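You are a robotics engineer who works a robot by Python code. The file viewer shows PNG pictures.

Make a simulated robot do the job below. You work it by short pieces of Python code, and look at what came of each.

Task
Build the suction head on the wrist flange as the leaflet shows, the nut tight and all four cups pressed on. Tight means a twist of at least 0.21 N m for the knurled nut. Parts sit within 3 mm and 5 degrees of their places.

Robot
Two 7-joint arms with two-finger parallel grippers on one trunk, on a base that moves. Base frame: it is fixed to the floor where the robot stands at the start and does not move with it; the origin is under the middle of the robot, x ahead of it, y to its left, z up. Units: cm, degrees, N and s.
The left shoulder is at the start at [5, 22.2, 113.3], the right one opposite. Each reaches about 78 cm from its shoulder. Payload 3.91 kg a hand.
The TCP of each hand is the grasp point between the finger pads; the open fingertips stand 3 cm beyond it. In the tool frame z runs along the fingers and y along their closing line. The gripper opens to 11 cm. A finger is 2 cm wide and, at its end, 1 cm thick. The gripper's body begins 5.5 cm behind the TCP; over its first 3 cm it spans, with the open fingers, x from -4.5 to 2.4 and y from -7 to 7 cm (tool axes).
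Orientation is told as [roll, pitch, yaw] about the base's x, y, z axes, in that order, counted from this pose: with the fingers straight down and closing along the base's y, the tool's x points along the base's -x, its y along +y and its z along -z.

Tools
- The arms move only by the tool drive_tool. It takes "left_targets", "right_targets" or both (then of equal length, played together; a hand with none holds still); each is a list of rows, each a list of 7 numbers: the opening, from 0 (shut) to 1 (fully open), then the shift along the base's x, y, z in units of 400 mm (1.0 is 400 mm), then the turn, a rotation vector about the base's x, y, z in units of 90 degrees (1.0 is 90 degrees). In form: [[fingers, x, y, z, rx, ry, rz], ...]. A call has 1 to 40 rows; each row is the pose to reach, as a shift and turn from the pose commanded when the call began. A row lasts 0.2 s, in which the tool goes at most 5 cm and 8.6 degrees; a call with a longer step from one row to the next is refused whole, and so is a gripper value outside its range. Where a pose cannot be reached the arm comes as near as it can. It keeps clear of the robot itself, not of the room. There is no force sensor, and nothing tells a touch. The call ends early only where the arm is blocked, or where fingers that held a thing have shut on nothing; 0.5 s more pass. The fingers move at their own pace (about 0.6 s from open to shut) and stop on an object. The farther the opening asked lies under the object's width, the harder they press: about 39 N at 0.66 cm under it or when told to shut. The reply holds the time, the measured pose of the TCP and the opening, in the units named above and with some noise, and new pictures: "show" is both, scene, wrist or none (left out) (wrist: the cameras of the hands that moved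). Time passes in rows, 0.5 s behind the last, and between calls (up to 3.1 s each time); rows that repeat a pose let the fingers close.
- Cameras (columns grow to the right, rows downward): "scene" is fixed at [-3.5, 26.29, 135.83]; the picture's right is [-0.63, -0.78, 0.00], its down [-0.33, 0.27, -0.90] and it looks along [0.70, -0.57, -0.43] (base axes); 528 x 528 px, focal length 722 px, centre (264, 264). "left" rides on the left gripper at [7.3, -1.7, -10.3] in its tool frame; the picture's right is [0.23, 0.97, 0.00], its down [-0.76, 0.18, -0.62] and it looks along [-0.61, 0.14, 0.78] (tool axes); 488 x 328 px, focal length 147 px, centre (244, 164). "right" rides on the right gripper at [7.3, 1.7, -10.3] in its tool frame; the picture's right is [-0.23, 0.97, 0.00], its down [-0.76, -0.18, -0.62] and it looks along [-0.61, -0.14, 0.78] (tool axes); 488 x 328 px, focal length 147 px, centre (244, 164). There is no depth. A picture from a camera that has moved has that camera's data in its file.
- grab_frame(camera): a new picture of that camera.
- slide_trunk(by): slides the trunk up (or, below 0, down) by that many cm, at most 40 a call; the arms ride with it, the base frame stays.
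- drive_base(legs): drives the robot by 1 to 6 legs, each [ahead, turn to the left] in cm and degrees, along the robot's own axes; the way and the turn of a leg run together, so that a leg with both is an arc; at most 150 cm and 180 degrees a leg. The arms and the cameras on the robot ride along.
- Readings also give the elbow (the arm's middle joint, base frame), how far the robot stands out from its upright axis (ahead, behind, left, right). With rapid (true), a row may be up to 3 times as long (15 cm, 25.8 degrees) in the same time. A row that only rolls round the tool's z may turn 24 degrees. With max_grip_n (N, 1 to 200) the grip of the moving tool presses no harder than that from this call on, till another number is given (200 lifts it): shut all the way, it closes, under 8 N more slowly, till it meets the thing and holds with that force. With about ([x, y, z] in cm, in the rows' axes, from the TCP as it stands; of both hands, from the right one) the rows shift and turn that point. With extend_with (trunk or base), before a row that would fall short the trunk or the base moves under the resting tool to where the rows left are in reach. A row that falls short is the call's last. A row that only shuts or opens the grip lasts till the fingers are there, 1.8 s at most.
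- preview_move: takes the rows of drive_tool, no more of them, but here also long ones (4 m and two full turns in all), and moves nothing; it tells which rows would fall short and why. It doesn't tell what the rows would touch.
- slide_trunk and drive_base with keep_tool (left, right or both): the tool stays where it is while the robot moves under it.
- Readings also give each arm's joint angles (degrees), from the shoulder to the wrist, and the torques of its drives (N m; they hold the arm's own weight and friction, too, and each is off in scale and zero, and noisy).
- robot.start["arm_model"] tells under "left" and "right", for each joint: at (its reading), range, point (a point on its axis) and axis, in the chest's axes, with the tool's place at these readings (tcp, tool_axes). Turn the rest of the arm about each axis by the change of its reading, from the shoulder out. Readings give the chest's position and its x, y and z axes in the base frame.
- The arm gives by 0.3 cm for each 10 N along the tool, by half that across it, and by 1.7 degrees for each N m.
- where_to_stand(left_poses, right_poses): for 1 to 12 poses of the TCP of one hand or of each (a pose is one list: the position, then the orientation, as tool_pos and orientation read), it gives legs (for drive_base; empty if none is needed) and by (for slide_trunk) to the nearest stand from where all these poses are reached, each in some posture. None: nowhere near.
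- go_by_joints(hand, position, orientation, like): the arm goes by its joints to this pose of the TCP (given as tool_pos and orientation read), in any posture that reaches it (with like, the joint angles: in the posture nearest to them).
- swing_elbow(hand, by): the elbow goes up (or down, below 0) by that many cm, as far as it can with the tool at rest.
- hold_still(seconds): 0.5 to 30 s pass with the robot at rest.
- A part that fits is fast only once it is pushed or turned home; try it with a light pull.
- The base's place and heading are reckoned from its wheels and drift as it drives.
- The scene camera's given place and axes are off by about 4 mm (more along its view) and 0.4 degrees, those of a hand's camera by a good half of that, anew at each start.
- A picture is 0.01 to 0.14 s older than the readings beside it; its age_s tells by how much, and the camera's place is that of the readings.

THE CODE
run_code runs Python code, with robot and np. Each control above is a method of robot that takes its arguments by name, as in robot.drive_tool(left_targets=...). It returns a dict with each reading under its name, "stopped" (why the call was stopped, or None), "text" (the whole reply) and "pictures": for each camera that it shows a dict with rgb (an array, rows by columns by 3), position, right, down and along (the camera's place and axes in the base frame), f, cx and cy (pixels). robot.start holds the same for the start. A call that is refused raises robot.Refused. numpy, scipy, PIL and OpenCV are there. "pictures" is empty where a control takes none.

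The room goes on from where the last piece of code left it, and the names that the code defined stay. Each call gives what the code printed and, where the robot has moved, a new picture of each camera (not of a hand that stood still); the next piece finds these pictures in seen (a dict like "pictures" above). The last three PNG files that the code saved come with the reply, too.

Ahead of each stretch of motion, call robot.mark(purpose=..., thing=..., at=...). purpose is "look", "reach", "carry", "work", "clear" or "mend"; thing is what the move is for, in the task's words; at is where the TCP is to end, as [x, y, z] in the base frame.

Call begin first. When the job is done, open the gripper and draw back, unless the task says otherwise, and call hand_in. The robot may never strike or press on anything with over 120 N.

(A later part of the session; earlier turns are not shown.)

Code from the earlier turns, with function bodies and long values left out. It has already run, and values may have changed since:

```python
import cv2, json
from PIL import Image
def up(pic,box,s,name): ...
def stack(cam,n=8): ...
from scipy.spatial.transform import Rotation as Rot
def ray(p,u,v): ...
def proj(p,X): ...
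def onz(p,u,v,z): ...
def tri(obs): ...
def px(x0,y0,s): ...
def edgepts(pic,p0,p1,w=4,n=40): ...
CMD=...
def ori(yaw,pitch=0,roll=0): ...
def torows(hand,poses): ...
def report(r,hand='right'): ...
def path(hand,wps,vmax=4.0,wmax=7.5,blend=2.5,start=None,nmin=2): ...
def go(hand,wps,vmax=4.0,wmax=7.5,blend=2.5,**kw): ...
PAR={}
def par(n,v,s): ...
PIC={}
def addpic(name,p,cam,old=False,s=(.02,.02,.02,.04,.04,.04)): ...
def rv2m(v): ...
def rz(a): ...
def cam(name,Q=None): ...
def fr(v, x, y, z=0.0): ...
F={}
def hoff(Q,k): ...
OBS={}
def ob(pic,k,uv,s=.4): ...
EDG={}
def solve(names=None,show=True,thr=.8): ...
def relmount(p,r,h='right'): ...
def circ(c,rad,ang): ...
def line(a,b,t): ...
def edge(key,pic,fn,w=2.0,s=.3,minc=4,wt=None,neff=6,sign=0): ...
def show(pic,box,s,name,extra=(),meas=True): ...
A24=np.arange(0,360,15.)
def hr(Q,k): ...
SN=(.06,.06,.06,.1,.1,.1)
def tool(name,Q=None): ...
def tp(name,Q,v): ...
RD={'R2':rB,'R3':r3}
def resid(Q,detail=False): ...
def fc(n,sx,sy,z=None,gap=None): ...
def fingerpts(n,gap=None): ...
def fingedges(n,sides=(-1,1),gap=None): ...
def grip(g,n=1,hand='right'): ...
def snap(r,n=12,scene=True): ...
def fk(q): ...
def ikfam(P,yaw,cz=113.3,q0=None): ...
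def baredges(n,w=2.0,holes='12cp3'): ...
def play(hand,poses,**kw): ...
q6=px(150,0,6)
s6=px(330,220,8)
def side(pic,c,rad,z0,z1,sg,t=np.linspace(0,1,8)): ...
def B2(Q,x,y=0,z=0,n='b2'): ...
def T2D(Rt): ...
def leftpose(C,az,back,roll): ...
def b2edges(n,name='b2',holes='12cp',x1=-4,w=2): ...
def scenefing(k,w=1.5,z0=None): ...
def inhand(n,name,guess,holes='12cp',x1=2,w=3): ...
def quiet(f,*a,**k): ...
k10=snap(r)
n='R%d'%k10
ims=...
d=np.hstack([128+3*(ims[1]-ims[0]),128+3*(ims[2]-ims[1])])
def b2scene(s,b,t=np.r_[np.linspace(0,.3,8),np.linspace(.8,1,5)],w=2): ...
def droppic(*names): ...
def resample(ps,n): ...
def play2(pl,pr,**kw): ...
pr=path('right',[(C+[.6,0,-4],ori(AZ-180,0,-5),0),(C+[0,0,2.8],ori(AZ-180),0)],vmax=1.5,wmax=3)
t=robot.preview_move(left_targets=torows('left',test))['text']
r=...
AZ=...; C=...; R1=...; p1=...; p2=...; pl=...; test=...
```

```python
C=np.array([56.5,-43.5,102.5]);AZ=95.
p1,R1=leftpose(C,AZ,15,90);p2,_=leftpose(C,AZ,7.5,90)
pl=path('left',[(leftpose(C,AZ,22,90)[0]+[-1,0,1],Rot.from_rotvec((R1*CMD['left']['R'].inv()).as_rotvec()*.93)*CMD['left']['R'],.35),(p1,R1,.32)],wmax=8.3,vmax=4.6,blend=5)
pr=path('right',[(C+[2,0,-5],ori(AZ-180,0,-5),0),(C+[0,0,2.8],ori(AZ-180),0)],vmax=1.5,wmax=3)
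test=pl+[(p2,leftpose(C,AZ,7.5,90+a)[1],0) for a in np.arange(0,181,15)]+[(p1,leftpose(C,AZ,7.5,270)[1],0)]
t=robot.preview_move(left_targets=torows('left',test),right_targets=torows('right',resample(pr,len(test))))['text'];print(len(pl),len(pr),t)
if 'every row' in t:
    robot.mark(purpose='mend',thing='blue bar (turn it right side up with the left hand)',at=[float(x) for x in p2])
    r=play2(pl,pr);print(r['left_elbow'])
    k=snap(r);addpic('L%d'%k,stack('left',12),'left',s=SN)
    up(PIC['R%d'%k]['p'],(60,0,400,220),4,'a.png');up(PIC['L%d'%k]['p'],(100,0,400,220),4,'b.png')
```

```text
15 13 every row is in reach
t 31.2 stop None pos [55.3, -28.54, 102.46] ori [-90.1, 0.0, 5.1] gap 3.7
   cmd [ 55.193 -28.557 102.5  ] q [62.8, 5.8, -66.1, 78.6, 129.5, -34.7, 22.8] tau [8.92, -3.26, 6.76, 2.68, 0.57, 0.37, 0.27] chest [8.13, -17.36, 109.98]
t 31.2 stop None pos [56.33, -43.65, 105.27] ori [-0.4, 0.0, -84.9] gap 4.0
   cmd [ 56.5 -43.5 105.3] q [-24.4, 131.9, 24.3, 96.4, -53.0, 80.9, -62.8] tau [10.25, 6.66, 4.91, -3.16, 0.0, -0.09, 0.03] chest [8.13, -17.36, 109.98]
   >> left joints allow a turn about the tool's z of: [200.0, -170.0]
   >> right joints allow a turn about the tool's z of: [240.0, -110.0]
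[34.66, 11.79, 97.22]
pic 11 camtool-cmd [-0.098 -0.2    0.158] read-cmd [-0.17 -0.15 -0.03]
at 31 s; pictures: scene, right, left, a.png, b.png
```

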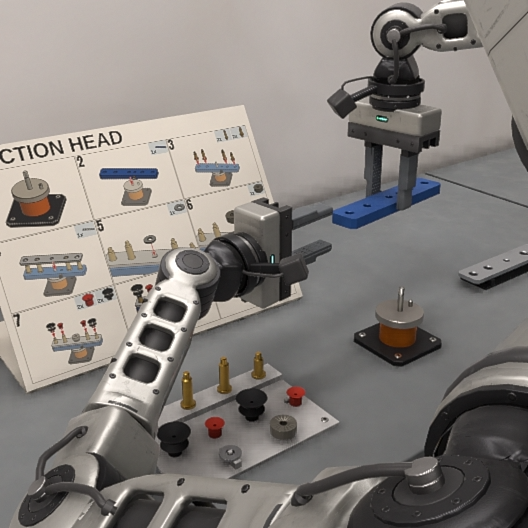

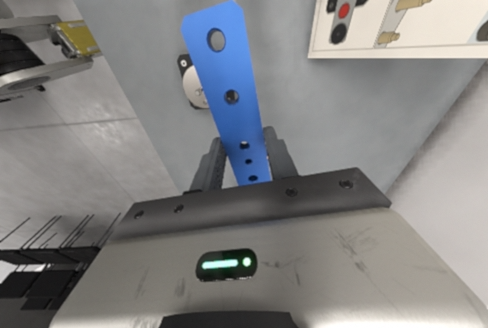

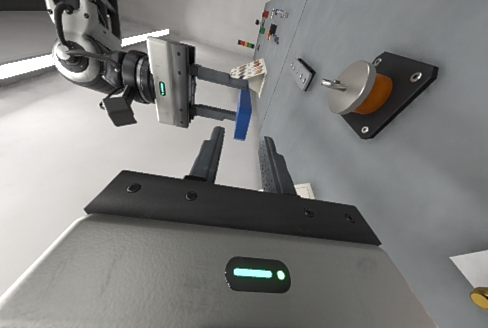

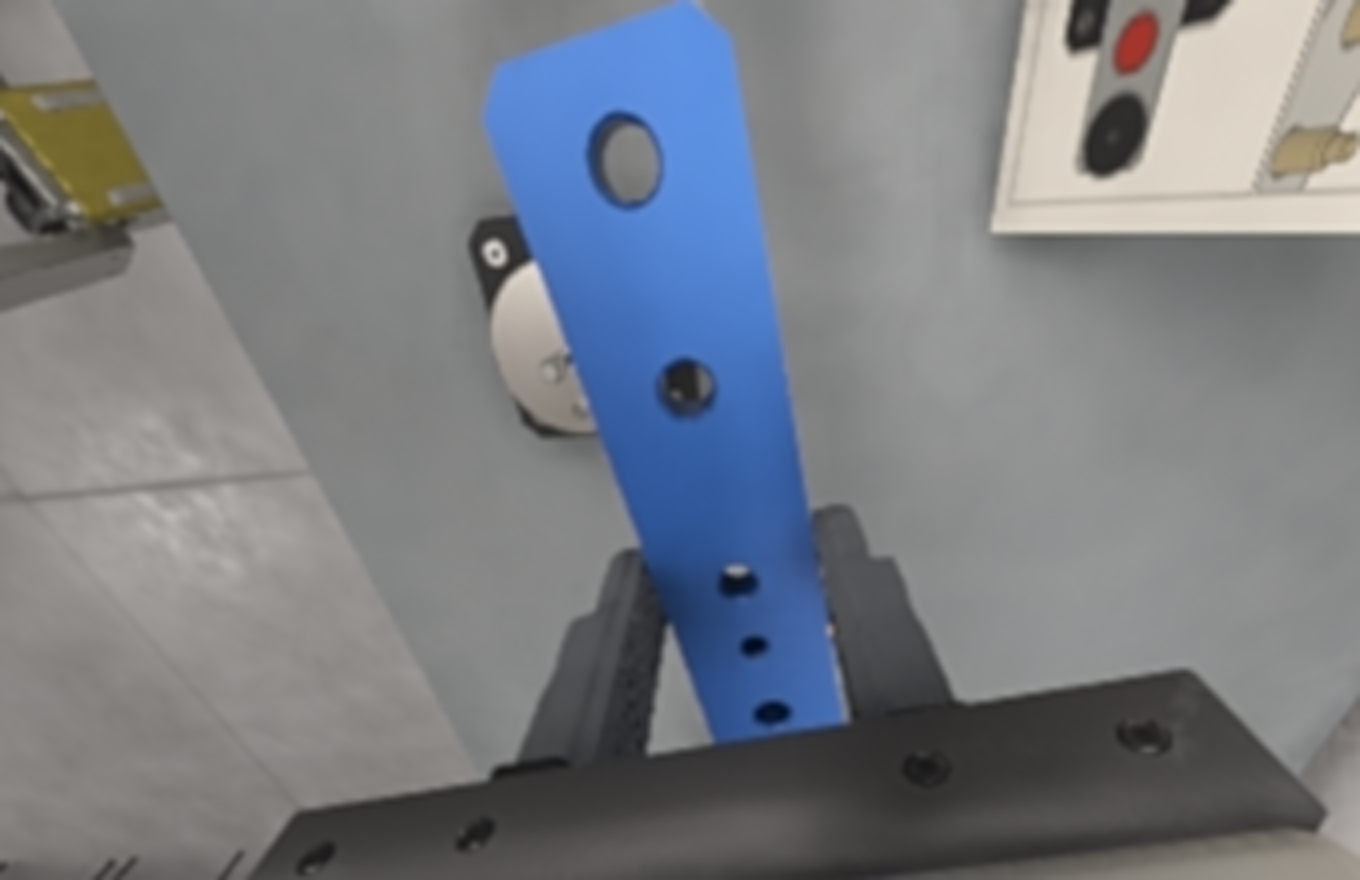

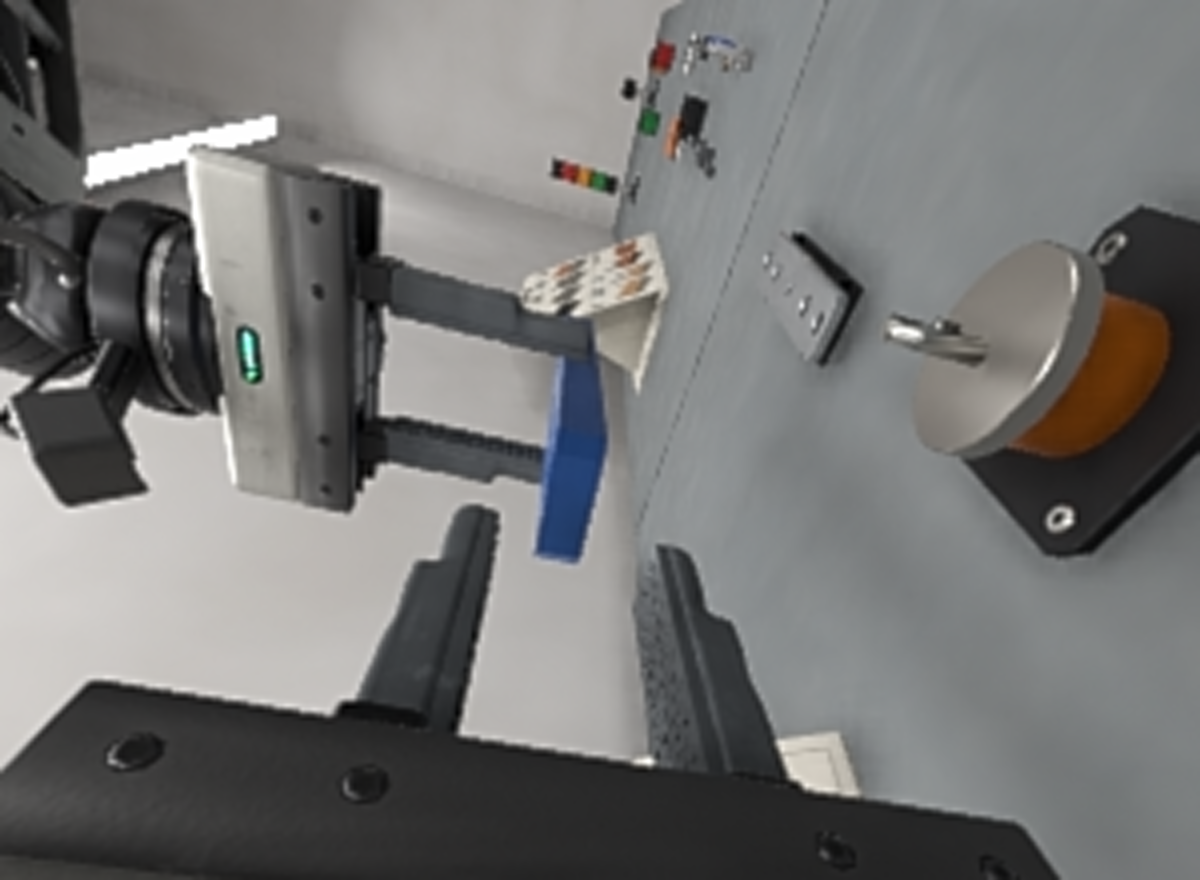

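```python
n='R11'
scenefing(11,w=2,z0=1.5)
ob('R11','fs2',px(60,0,4)(494,253),.25)
edge('disc',n,lambda Q:circ(Q['fl'][:3],Q['disc'][0],np.arange(120,250,8.)),w=2.5)
solve(['n_R11']);Cb=tp(n,PAR,[0,0,2.1+.69]);print(tool(n)[0],Cb)
lb=px(100,0,4);ob('L11','fs1',lb(1060,518),.3);ob('L11','fs3',lb(1110,247),.3)
edge('disc','L11',lambda Q:circ(Q['fl'][:3],Q['disc'][0],np.arange(-20,200,8.)),w=2.5)
solve(['n_L11']);print(PAR['n_L11'])
show('L11',(180,60,320,200),6,'a.png',[tp(n,PAR,[[x,y,z] for x in np.linspace(-9,9,19) for y in(-2,) for z in (2.1,3.48)]+[[9.78,y,z] for y in np.linspace(-1.3,1.3,5) for z in (2.1,3.48)])])
lp=np.array(r['left_tool_pos']);CMD['left']['p']=(CMD['left']['p']+2*lp)/3
p2,R1=leftpose(Cb,AZ,7.0,90)
ps=path('left',[(p2,R1,.28)],vmax=3);ps+=[(p2,R1,.28),(p2,R1,0.)]
robot.mark(purpose='mend',thing='blue bar (turn it right side up with the left hand)',at=[float(x) for x in p2])
r=play('left',ps);print(r['left_elbow'],r['right_finger_gap'])
up(stack('scene',6),(280,140,460,290),6,'b.png');up(stack('right',6),(150,0,350,200),4,'c.png')
```

```text
rms 0.24928908571310449 big {}
[ 56.464 -43.635 105.334] [ 56.45  -43.638 102.544]
rms 0.2526289275967469 big {}
[ 0.04  -0.014 -0.003  0.005 -0.033  0.023]
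t 33.1 stop None pos [55.82, -36.81, 102.52] ori [-90.2, 0.3, 4.9] gap 1.4
   cmd [ 55.84  -36.665 102.544] q [65.0, -8.5, -68.2, 65.2, 129.3, -32.0, 20.3] tau [8.47, -4.05, 6.42, 2.91, 0.46, 0.18, 0.05] chest [8.14, -17.37, 110.03]
   >> left joints allow a turn about the tool's z of: [200.0, -170.0]
[35.93, 4.43, 98.28] 4.0
at 33 s; pictures: scene, left, a.png, b.png, c.png
```

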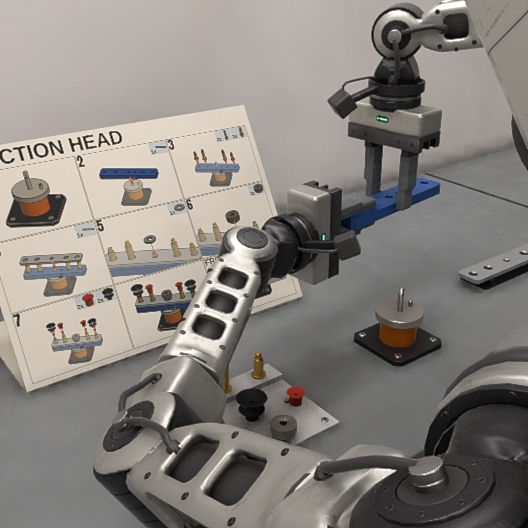

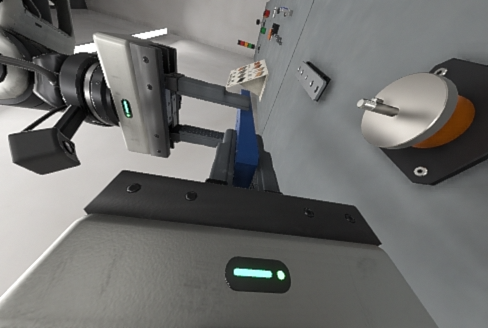

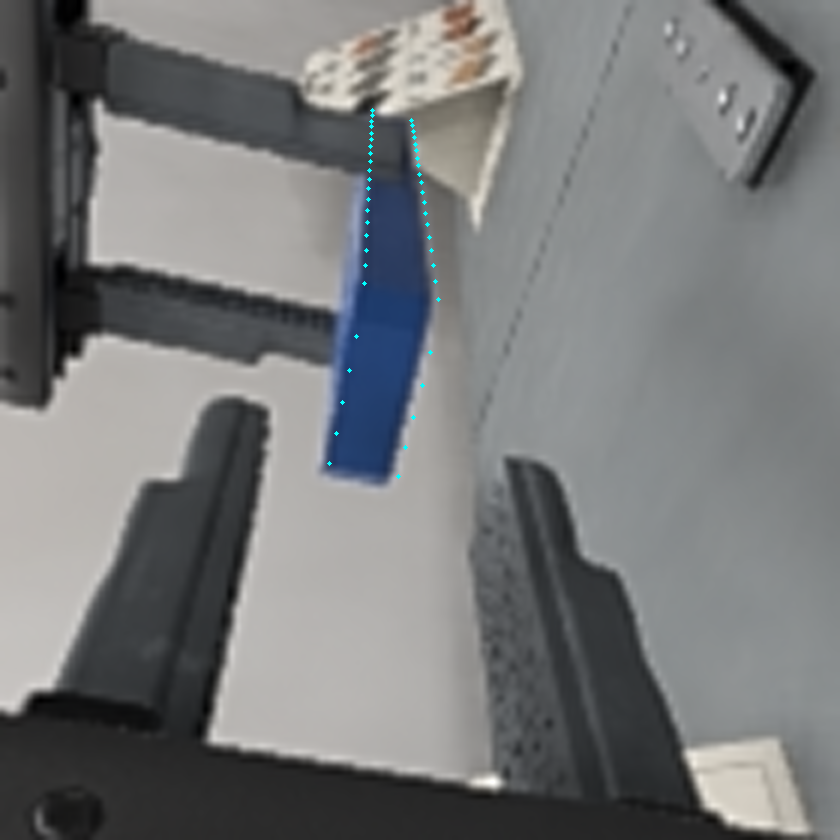

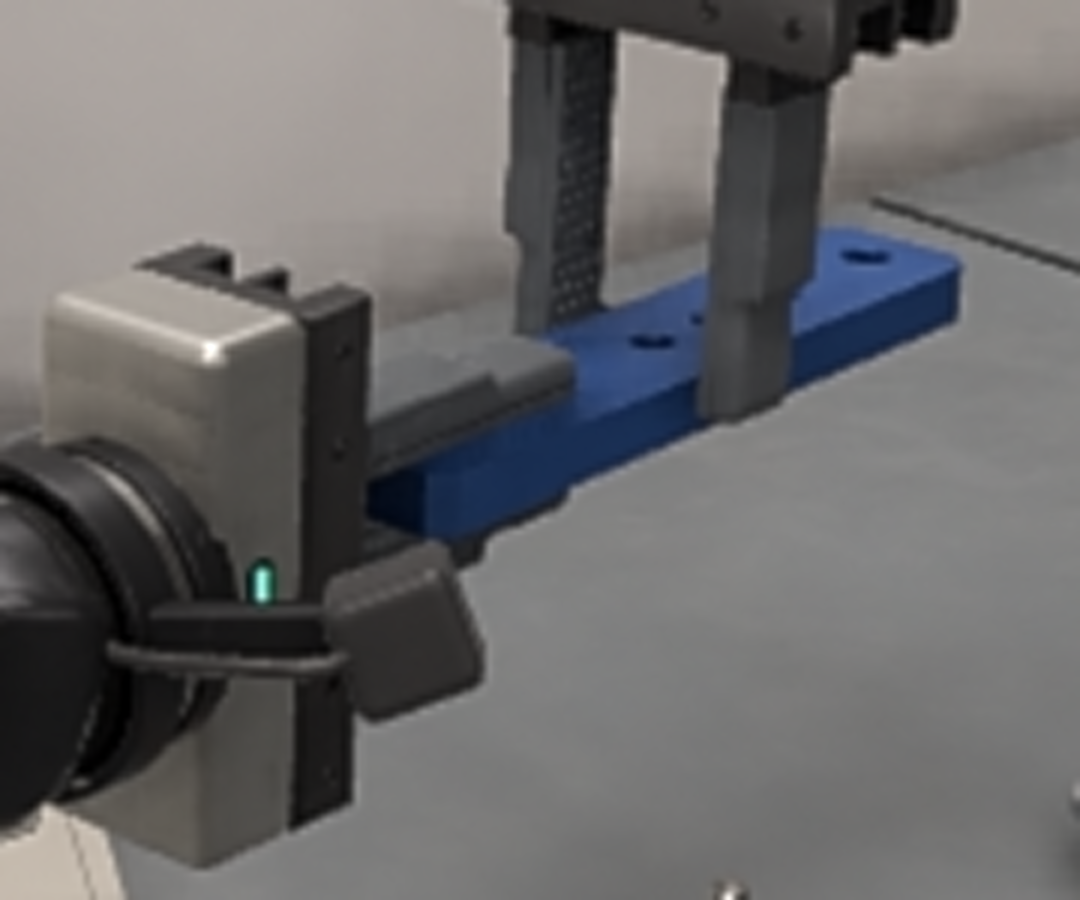

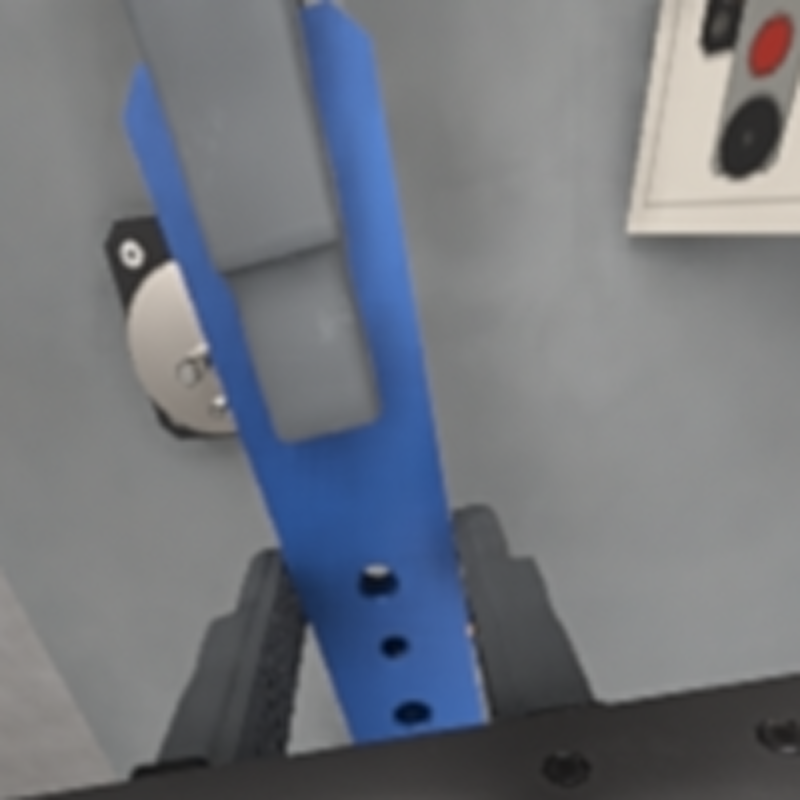

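```python
c=CMD['right']
r=play('right',[(c['p'],c['R'],.72)])
angs=[7,20,38,58,79,101,122,142,160,173,180]
r=play('left',[(p2,leftpose(Cb,AZ,7.0,90+a)[1],0.) for a in angs])
k=snap(r);addpic('L%d'%k,stack('left',8),'left',s=SN)
n='R%d'%k
show(n,(150,0,350,200),5,'a.png',[tp(n,PAR,[[x,y,2.1] for x in np.linspace(-9,9,19) for y in(-2,0,2)])]);up(PIC['S%d'%k]['p'],(280,140,460,290),6,'b.png')
```

```text
t 33.7 stop None pos [56.38, -43.66, 105.26] ori [0.2, -0.2, -85.0] gap 7.89
   cmd [ 56.5 -43.5 105.3] q [-24.2, 131.7, 24.2, 96.8, -53.4, 80.3, -62.6] tau [8.27, 6.4, 4.44, -3.05, 0.05, 0.02, -0.08] chest [8.14, -17.37, 110.03]
t 36.4 stop None pos [55.9, -36.64, 102.46] ori [89.7, 0.1, -174.9] gap 1.4
   cmd [ 55.84  -36.665 102.544] q [53.8, -14.7, -50.1, 65.5, 101.4, -44.0, -150.6] tau [8.46, -5.69, 5.44, 5.84, 1.27, 0.71, 0.22] chest [8.13, -17.37, 110.04]
   >> left joints allow a turn about the tool's z of: [20.0, -350.0]
pic 12 camtool-cmd [ 0.054 -0.175  0.113] read-cmd [-0.13 -0.16 -0.06]
at 36 s; pictures: scene, right, left, a.png, b.png
```

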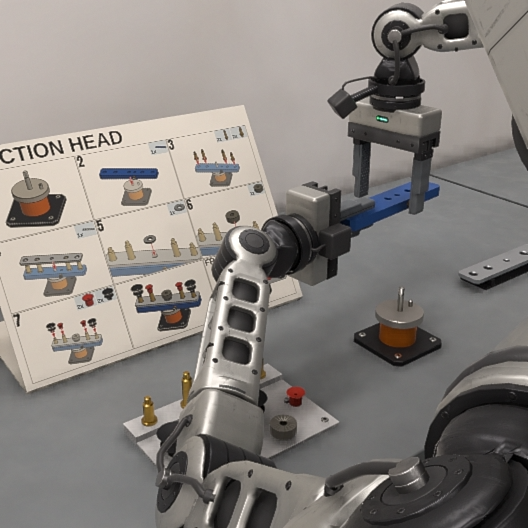

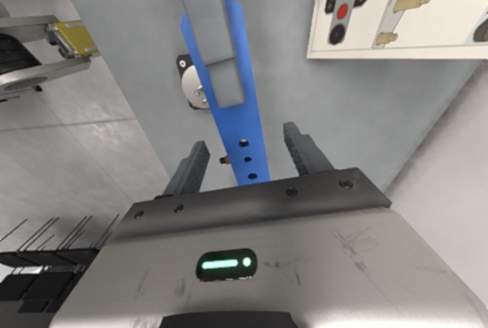

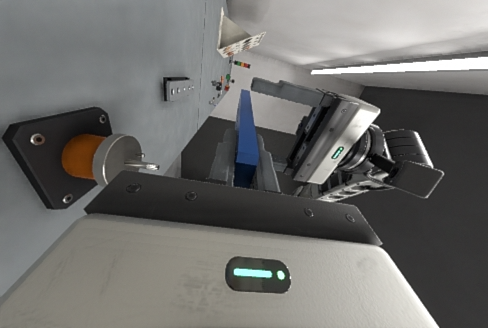

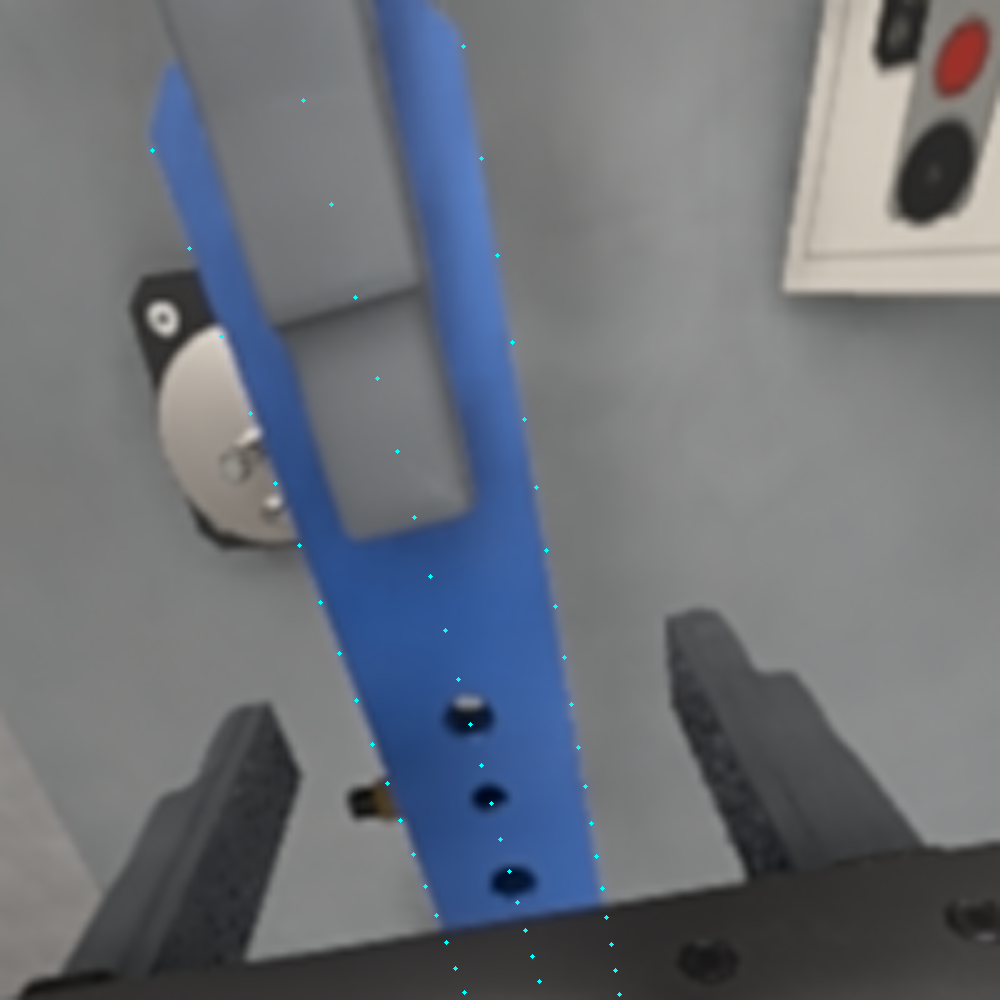

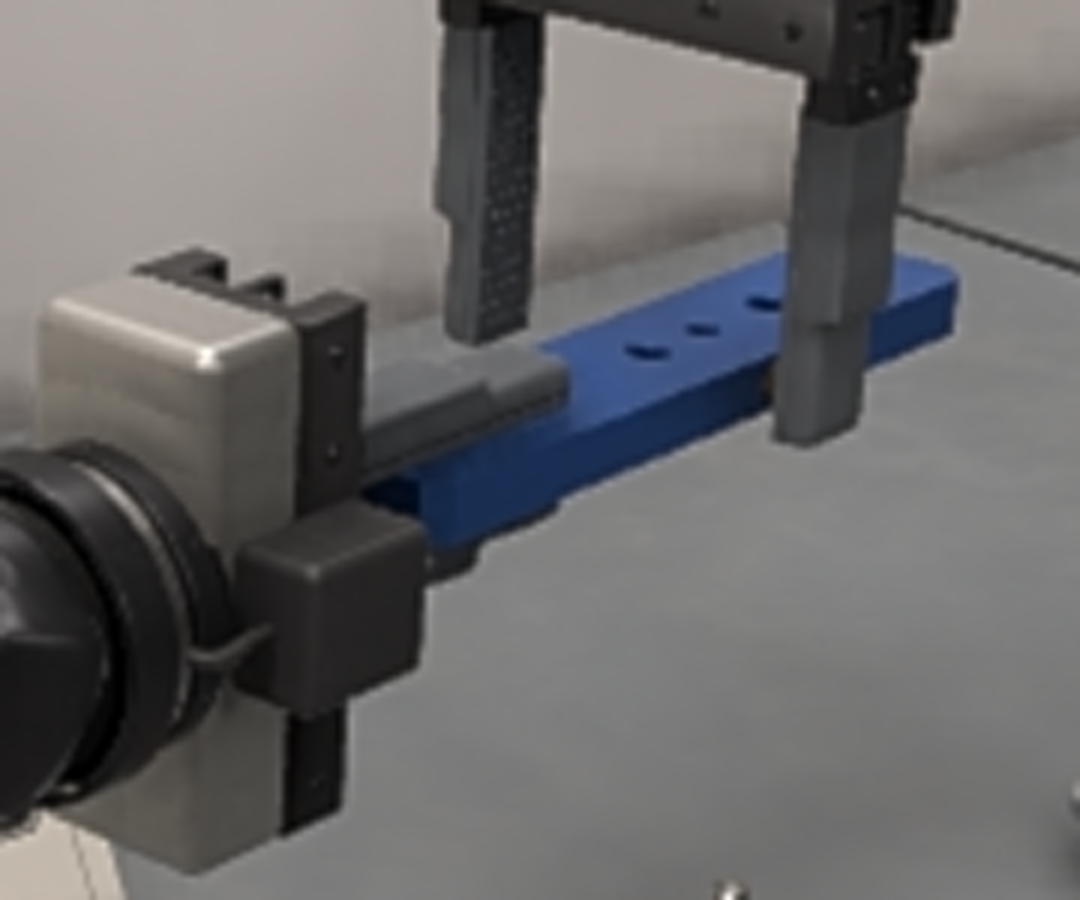

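```python
print(r['left_elbow'])
n='R12'
scenefing(12,w=2);fingedges('R12')
ob(n,'fs2',px(150,0,5)(163,318),.25)
edge('disc',n,lambda Q:circ(Q['fl'][:3],Q['disc'][0],np.arange(120,250,8.)),w=2.5)
solve(['n_R12']);print(tool(n)[0],tool(n)[0]-CMD['right']['p'])
par('b12',np.r_[tp(n,PAR,[-.1,0,2.25]),95,0,0],[1,1,1,5,5,5])
for w in (2,1.2):
    for j in 'cp3': edge('b12'+j,n,lambda Q,j=j:circ(B2(Q,hoff(Q,j),0,0,'b12'),hr(Q,j),A24),w=w,s=.3,wt=[-1,0,1])
    for sy in (1,-1): edge('b12s%d'%sy,n,lambda Q,sy=sy:line(B2(Q,8.5,sy*Q['bardim'][0],0,'b12'),B2(Q,-5,sy*Q['bardim'][0],0,'b12'),np.linspace(0,1,15)),wt=[-1,0,1],w=w)
    b2scene('S12','b12',np.r_[np.linspace(.36,.52,6),np.linspace(.92,1,3)],w)
    solve(['b12'])
v=PAR['b12'];p,R=tool(n);Rb=rz(v[3])@rv2m([0,v[4],0])@rv2m([v[5],0,0])
print(R.T@(v[:3]-p),Rot.from_matrix(R.T@Rb@np.diag([1.,-1,-1])).as_rotvec(degrees=True))
```

```text
[33.99, 1.12, 94.19]
rms 0.2501930856857001 big {}
[ 56.492 -43.618 105.314] [-0.008 -0.118  0.014]
b12 [ 56.478 -43.6   103.021  94.954  -0.01   -0.135] +- [0.007 0.017 0.013 0.086 0.144 0.383]
rms 0.26807959523576913 big {}
b12 [ 56.476 -43.597 103.019  94.911  -0.084   0.222] +- [0.007 0.016 0.013 0.086 0.144 0.384]
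rms 0.2700357844544756 big {}
[ 0.026 -0.023  2.295] [0.424 0.172 0.02 ]
at 36 s; pictures: none, as the robot has not moved
```

```python
CMD['right']['p']=tool('R12')[0].copy()
G=B2(PAR,.1,0,1.83,'b12');c=CMD['right']
robot.mark(purpose='mend',thing='blue bar (take it back, right side up)',at=[float(x) for x in G])
r=play('right',[(G,c['R'],.55),(G,c['R'],.45),(G,c['R'],0.)])
if 3.8<r['right_finger_gap']<4.15:
    c=CMD['left'];Rl=c['R']
    pb=leftpose(Cb,AZ,15.5,270)[0]
    for yaw in (-175,-220,-130,-260):
        pl=[(c['p'],Rl,.3)]+path('left',[(pb,Rl,.3),([30,22,108],ori(yaw),.3)],wmax=8.3,vmax=4.6,blend=1.5,start=dict(p=c['p'],R=Rl,g=.3))
        print(yaw,len(pl),robot.preview_move(left_targets=torows('left',pl))['text'][:200])
```

```text
t 37.6 stop None pos [56.33, -43.46, 104.85] ori [0.2, -0.2, -85.0] gap 3.99
   cmd [ 56.474 -43.499 104.85 ] q [-24.5, 131.7, 24.1, 97.4, -53.6, 79.6, -62.1] tau [8.3, 6.31, 4.36, -3.0, 0.06, 0.05, -0.07] chest [8.14, -17.37, 110.04]
-175 18 every row is in reach
-220 18 left hand would fall short: row 16, 17, 18 (row 16: joint 6, 7 at its end (1 is at the shoulder); short by 1.4 cm and 2.0 degrees; another posture of the arm reaches the last pose; with extend_with th
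-130 18 every row is in reach
-260 20 left hand would fall short: row 14, 15, 16, 17, 18, 19, 20 (row 14: joint 6, 7 at its end (1 is at the shoulder); short by 0.9 cm and 2.0 degrees; another posture of the arm reaches the last pose; wit
at 38 s; pictures: scene, right
```

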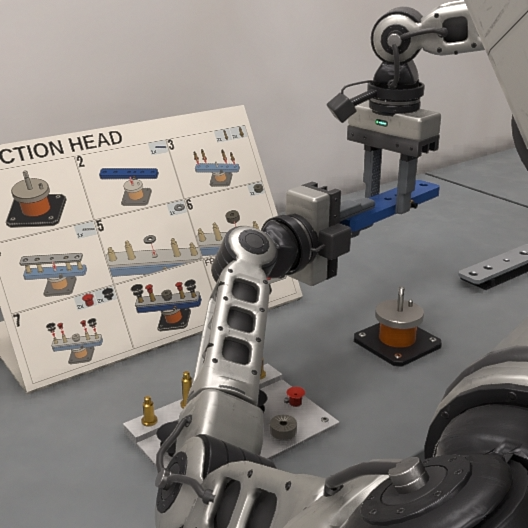

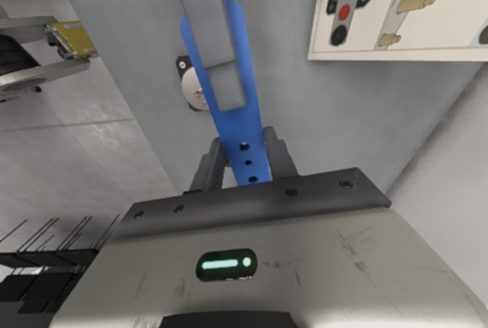

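```python
c=CMD['left'];Rl=c['R']
pl=[(c['p'],Rl,.3)]+path('left',[(pb,Rl,.3),([31,24,108],ori(-155),.3)],wmax=8.3,vmax=4.6,blend=1.5,start=dict(p=c['p'],R=Rl,g=.3))
robot.mark(purpose='clear',thing='blue bar (left hand lets go)',at=[31,24,108])
r=play('left',pl)
H=fr(PAR['fl'],0,.1);H[2]=97.7
robot.mark(purpose='carry',thing='blue bar',at=[float(H[0]),float(H[1]),93.2])
r=go('right',[(H+[0,0,3],ori(-92.65),0),(H,ori(-92.65),0)],vmax=2.5,blend=2.5)
k=snap(r)
up(PIC['R%d'%k]['p'],(150,0,350,200),6,'a.png');up(PIC['S%d'%k]['p'],(330,220,480,370),8,'b.png')
```

```text
t 42.1 stop None pos [30.91, 24.07, 108.07] ori [0.1, -0.2, -155.0] gap 3.29
   cmd [ 31.  24. 108.] q [135.7, 82.1, -103.0, 117.8, 112.0, -115.3, -126.1] tau [3.19, -6.18, 6.18, -1.74, 0.05, -0.02, 0.22] chest [8.14, -17.37, 110.08]
   >> left joints allow a turn about the tool's z of: [40.0, -300.0]
t 44.5 stop None pos [50.26, -40.21, 97.8] ori [-0.1, -0.1, -92.6] gap 3.99
   cmd [ 50.338 -40.225  97.7  ] q [-22.4, 129.2, 18.4, 118.0, -60.6, 66.9, -40.3] tau [8.96, 5.12, 4.74, -2.67, 0.02, -0.01, -0.06] chest [8.13, -17.37, 110.08]
pic 13 camtool-cmd [ 0.05  -0.023  0.068] read-cmd [-0.078  0.015  0.1  ]
at 45 s; pictures: scene, right, left, a.png, b.png
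```

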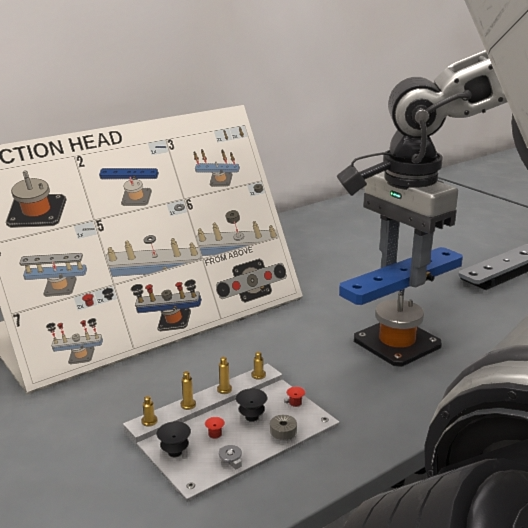

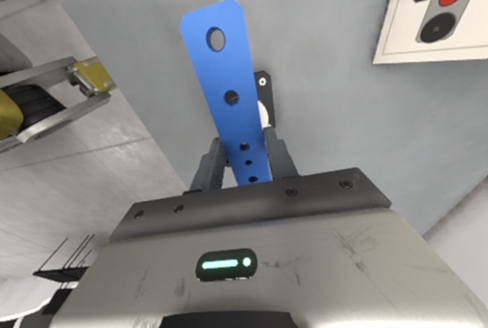

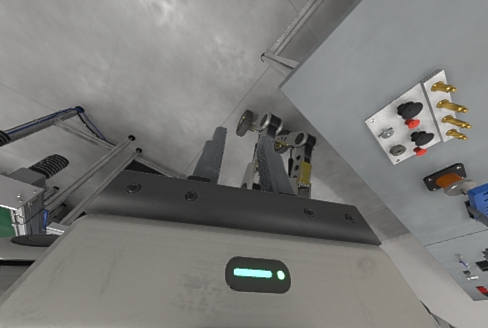

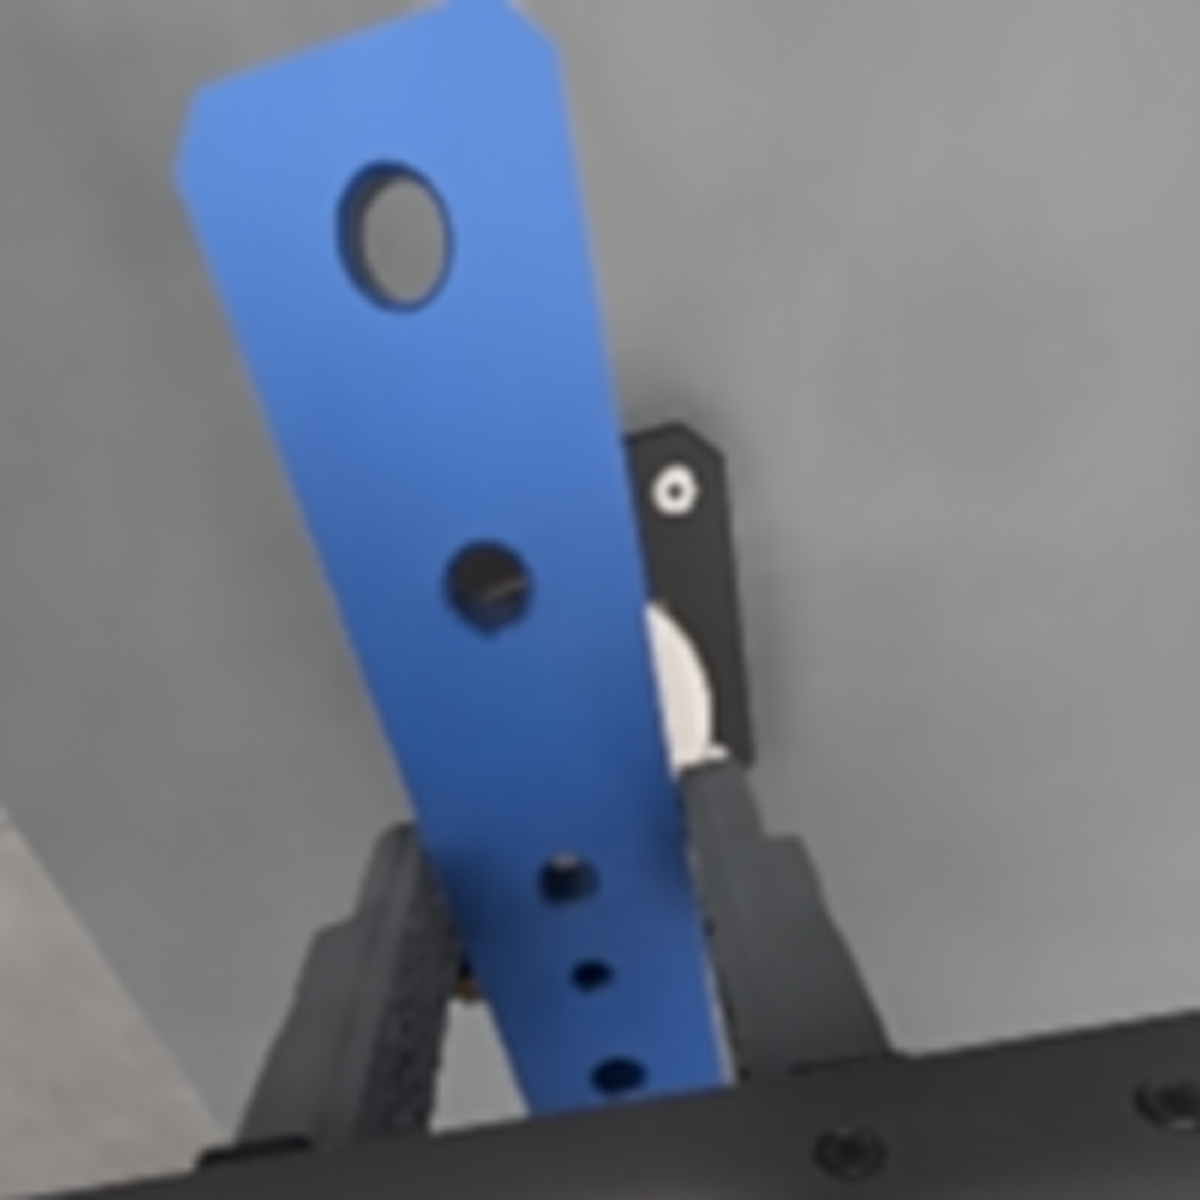

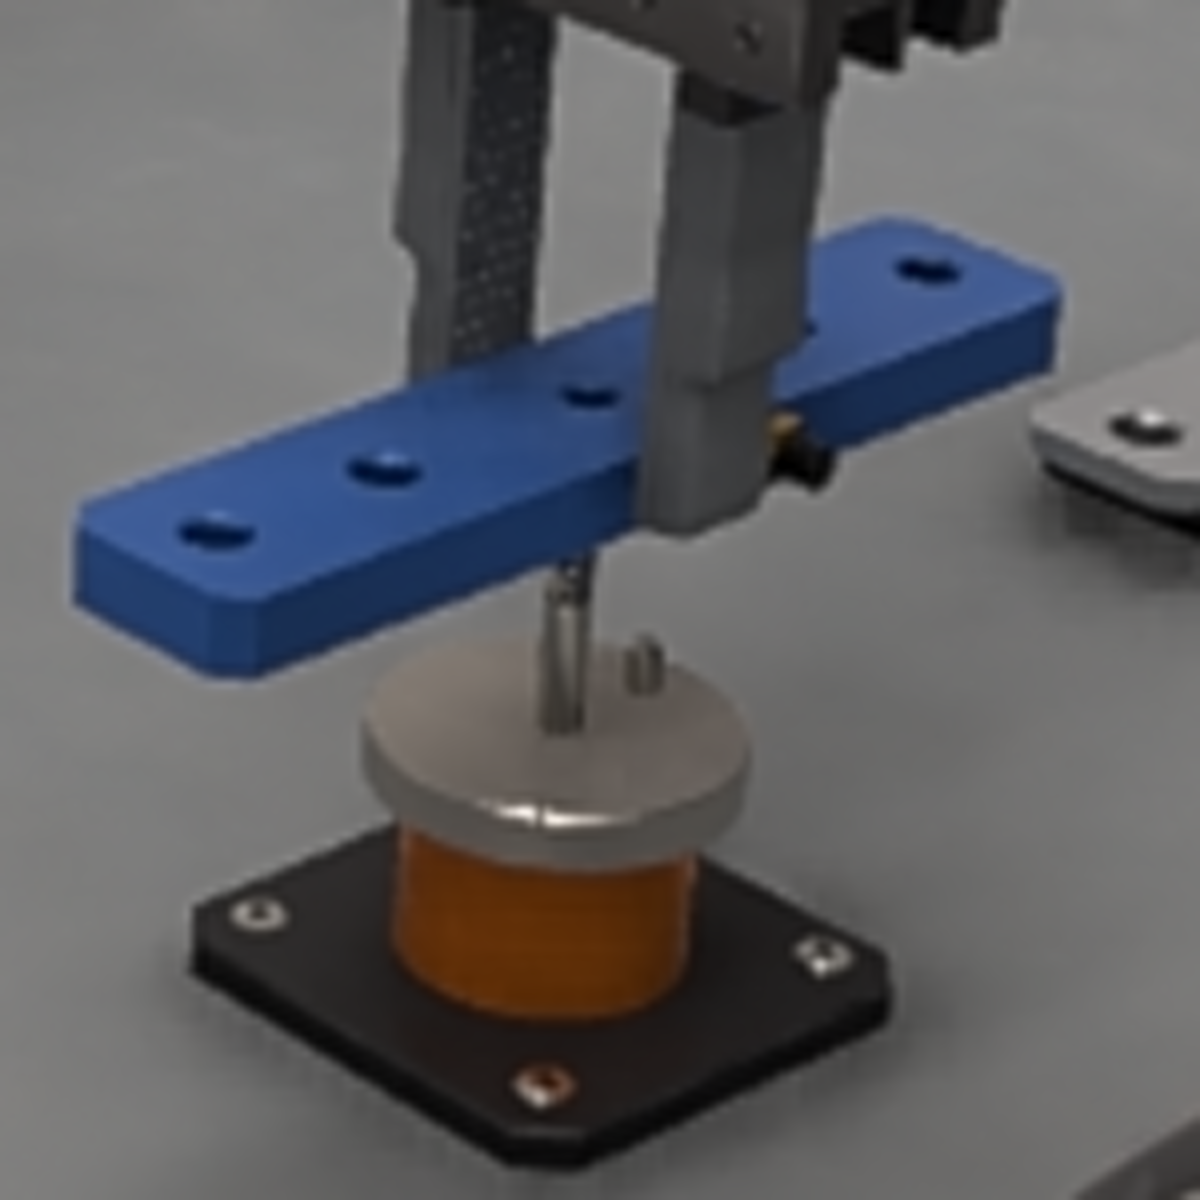

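```python
n='R13'
ob(n,'fs1',q6(675,490),.2)
par('leafc',[67.3,-38.5,85.1],2);F['leafc']=lambda Q:Q['leafc']
edge('disc',n,lambda Q:circ(Q['fl'][:3],Q['disc'][0],np.arange(-15,45,6.)),w=2,neff=3)
scenefing(13,w=2,z0=1.2)
par('b13',np.r_[tp(n,PAR,[-.1,0,1.83]),87.35,0,0],[1,1,1,5,5,5])
for j in '12cp34': F['b13'+j]=lambda Q,j=j:B2(Q,hoff(Q,j),0,0,'b13')
for j,uv in {'1':s6(217,531),'2':s6(384,468),'c':s6(589,393),'4':s6(928,269)}.items(): ob('S13','b13'+j,uv,.25)
for sg in (1,-1):
    edge('stud%d'%sg,'S',lambda Q,sg=sg:side('S',Q['fl'][:2],Q['disc'][2],90.4,93,sg),w=1.2,neff=3)
for w in (2,1.2):
    b2edges(n,'b13','12cp',1.5,w)
    b2scene('S13','b13',np.r_[np.linspace(0.02,.38,8),np.linspace(.75,.98,5)],w)
    quiet(solve,['b13','n_R13'])
solve(show=['c_right','fl','fldim','disc','b13','n_R13','rbias','holes','bardim'],thr=.7)
p,R=tool(n);print('tool',p,'tool-cmd',p-CMD['right']['p'],'in hand',R.T@(PAR['b13'][:3]-p))
show('S13',(330,240,470,370),7,'b.png')
```

```text
c_right [ 0.01   0.066  0.022  0.202  0.028 -0.048 -0.23 ] +- [0.03  0.042 0.056 0.079 0.068 0.059 0.197]
fl [ 50.319 -40.322  89.91   -2.67 ] +- [0.03  0.03  0.06  0.156]
fldim [3.299 3.981 3.54  2.001 0.939] +- [0.009 0.026 0.047 0.01  0.048]
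holes [4.605 8.159] +- [0.011 0.016]
bardim [2.013 9.9   1.364 0.577 0.433 0.3  ] +- [0.005 0.3   0.015 0.003 0.005 0.006]
rbias [-0.091 -0.012 -0.051] +- [0.029 0.029 0.035]
disc [3.148 0.938 0.389] +- [0.011 0.031 0.015]
n_R13 [-0.058 -0.043  0.063 -0.011  0.028  0.025] +- [0.033 0.034 0.033 0.068 0.07  0.071]
b13 [ 50.326 -40.415  95.887  87.295  -0.347   0.445] +- [0.032 0.033 0.056 0.111 0.116 0.368]
rms 0.2784947781609422 big {('R12', 'b123'): np.float64(0.71), ('R13', 'b131'): np.float64(0.75)}
tool [ 50.328 -40.289  97.83 ] tool-cmd [-0.01  -0.063  0.13 ] in hand [-0.124  0.004  1.942]
at 45 s; pictures: b.png
```

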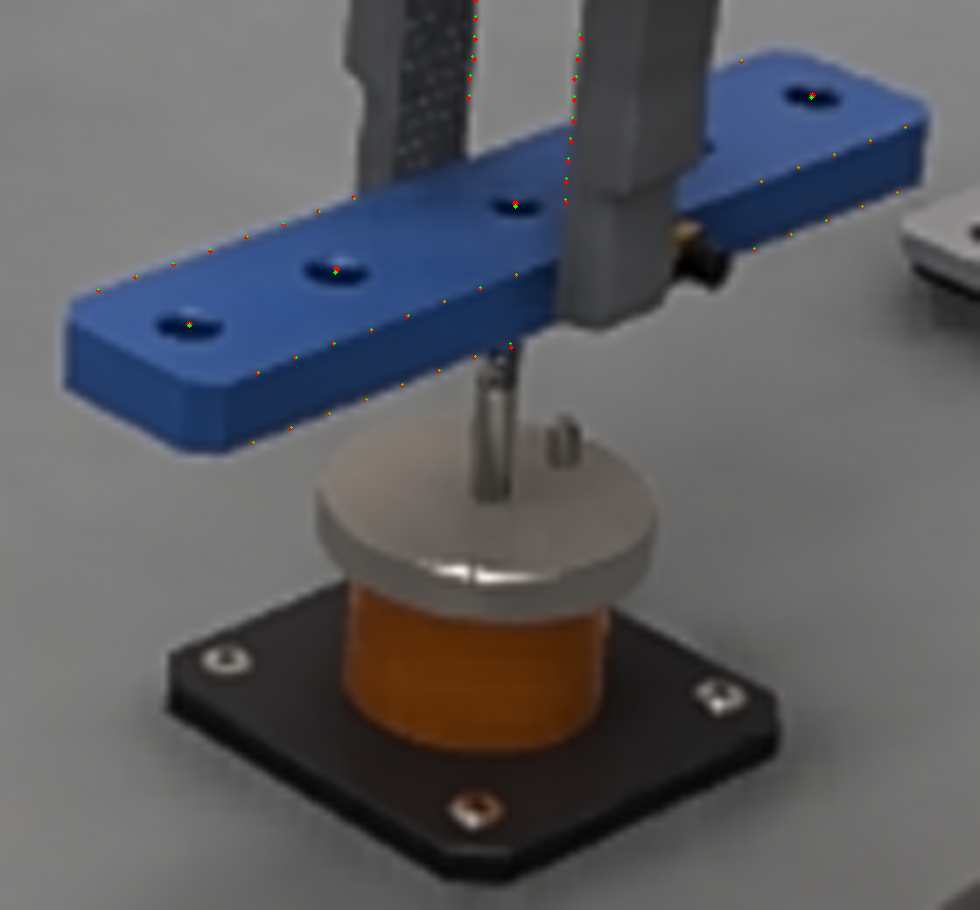

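```python
CMD['right']['p']=tool('R13')[0].copy()
d=PAR['fl'][:3]+[0,0,1.39]-PAR['b13'][:3];c=CMD['right'];T=c['p']+d;print(d,T)
robot.mark(purpose='carry',thing='blue bar',at=[float(x) for x in T])
def zs(T,zlist,R,g): return [(np.r_[T[:2],z],R,g) for z in zlist]
z0=c['p'][2]
r=play('right',zs(T,[z0-.3,z0-.75,z0-1.2,z0-1.7],c['R'],0))
if r['right_tool_pos'][2]-CMD['right']['p'][2]<.2:
    r=play('right',zs(T,[z0-2.3,z0-3.0,z0-3.55,z0-4.0,z0-4.35,T[2]],c['R'],0))
k=snap(r)
for j in '12cp34': F['H'+j]=lambda Q,j=j:fr(Q['fl'],0,hoff(Q,j),1.39)
ex=[circ(F['H'+j](PAR),hr(PAR,j),A24[::2]) for j in '12cp34']
show('R%d'%k,(150,0,350,200),5,'a.png',ex);show('S%d'%k,(325,260,470,370),8,'b.png',ex)
```

```text
[-0.007  0.093 -4.587] [ 50.321 -40.196  93.243]
t 45.8 stop None pos [50.18, -40.15, 96.02] ori [-0.1, -0.1, -92.6] gap 3.99
   cmd [ 50.321 -40.196  96.13 ] q [-25.0, 129.5, 17.9, 118.6, -62.5, 64.0, -39.2] tau [9.26, 5.0, 4.64, -2.39, -0.05, -0.15, -0.07] chest [8.13, -17.37, 110.08]
t 47.3 stop None pos [50.19, -40.08, 93.33] ori [0.0, -0.4, -92.7] gap 3.99
   cmd [ 50.321 -40.196  93.243] q [-29.2, 129.9, 16.9, 119.2, -65.7, 59.6, -37.4] tau [7.73, 5.42, 4.42, -1.9, -0.22, -0.99, -0.02] chest [8.12, -17.31, 110.08]
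pic 14 camtool-cmd [-0.024  0.022 -0.036] read-cmd [-0.131  0.116  0.087]
at 47 s; pictures: scene, right, a.png, b.png
```

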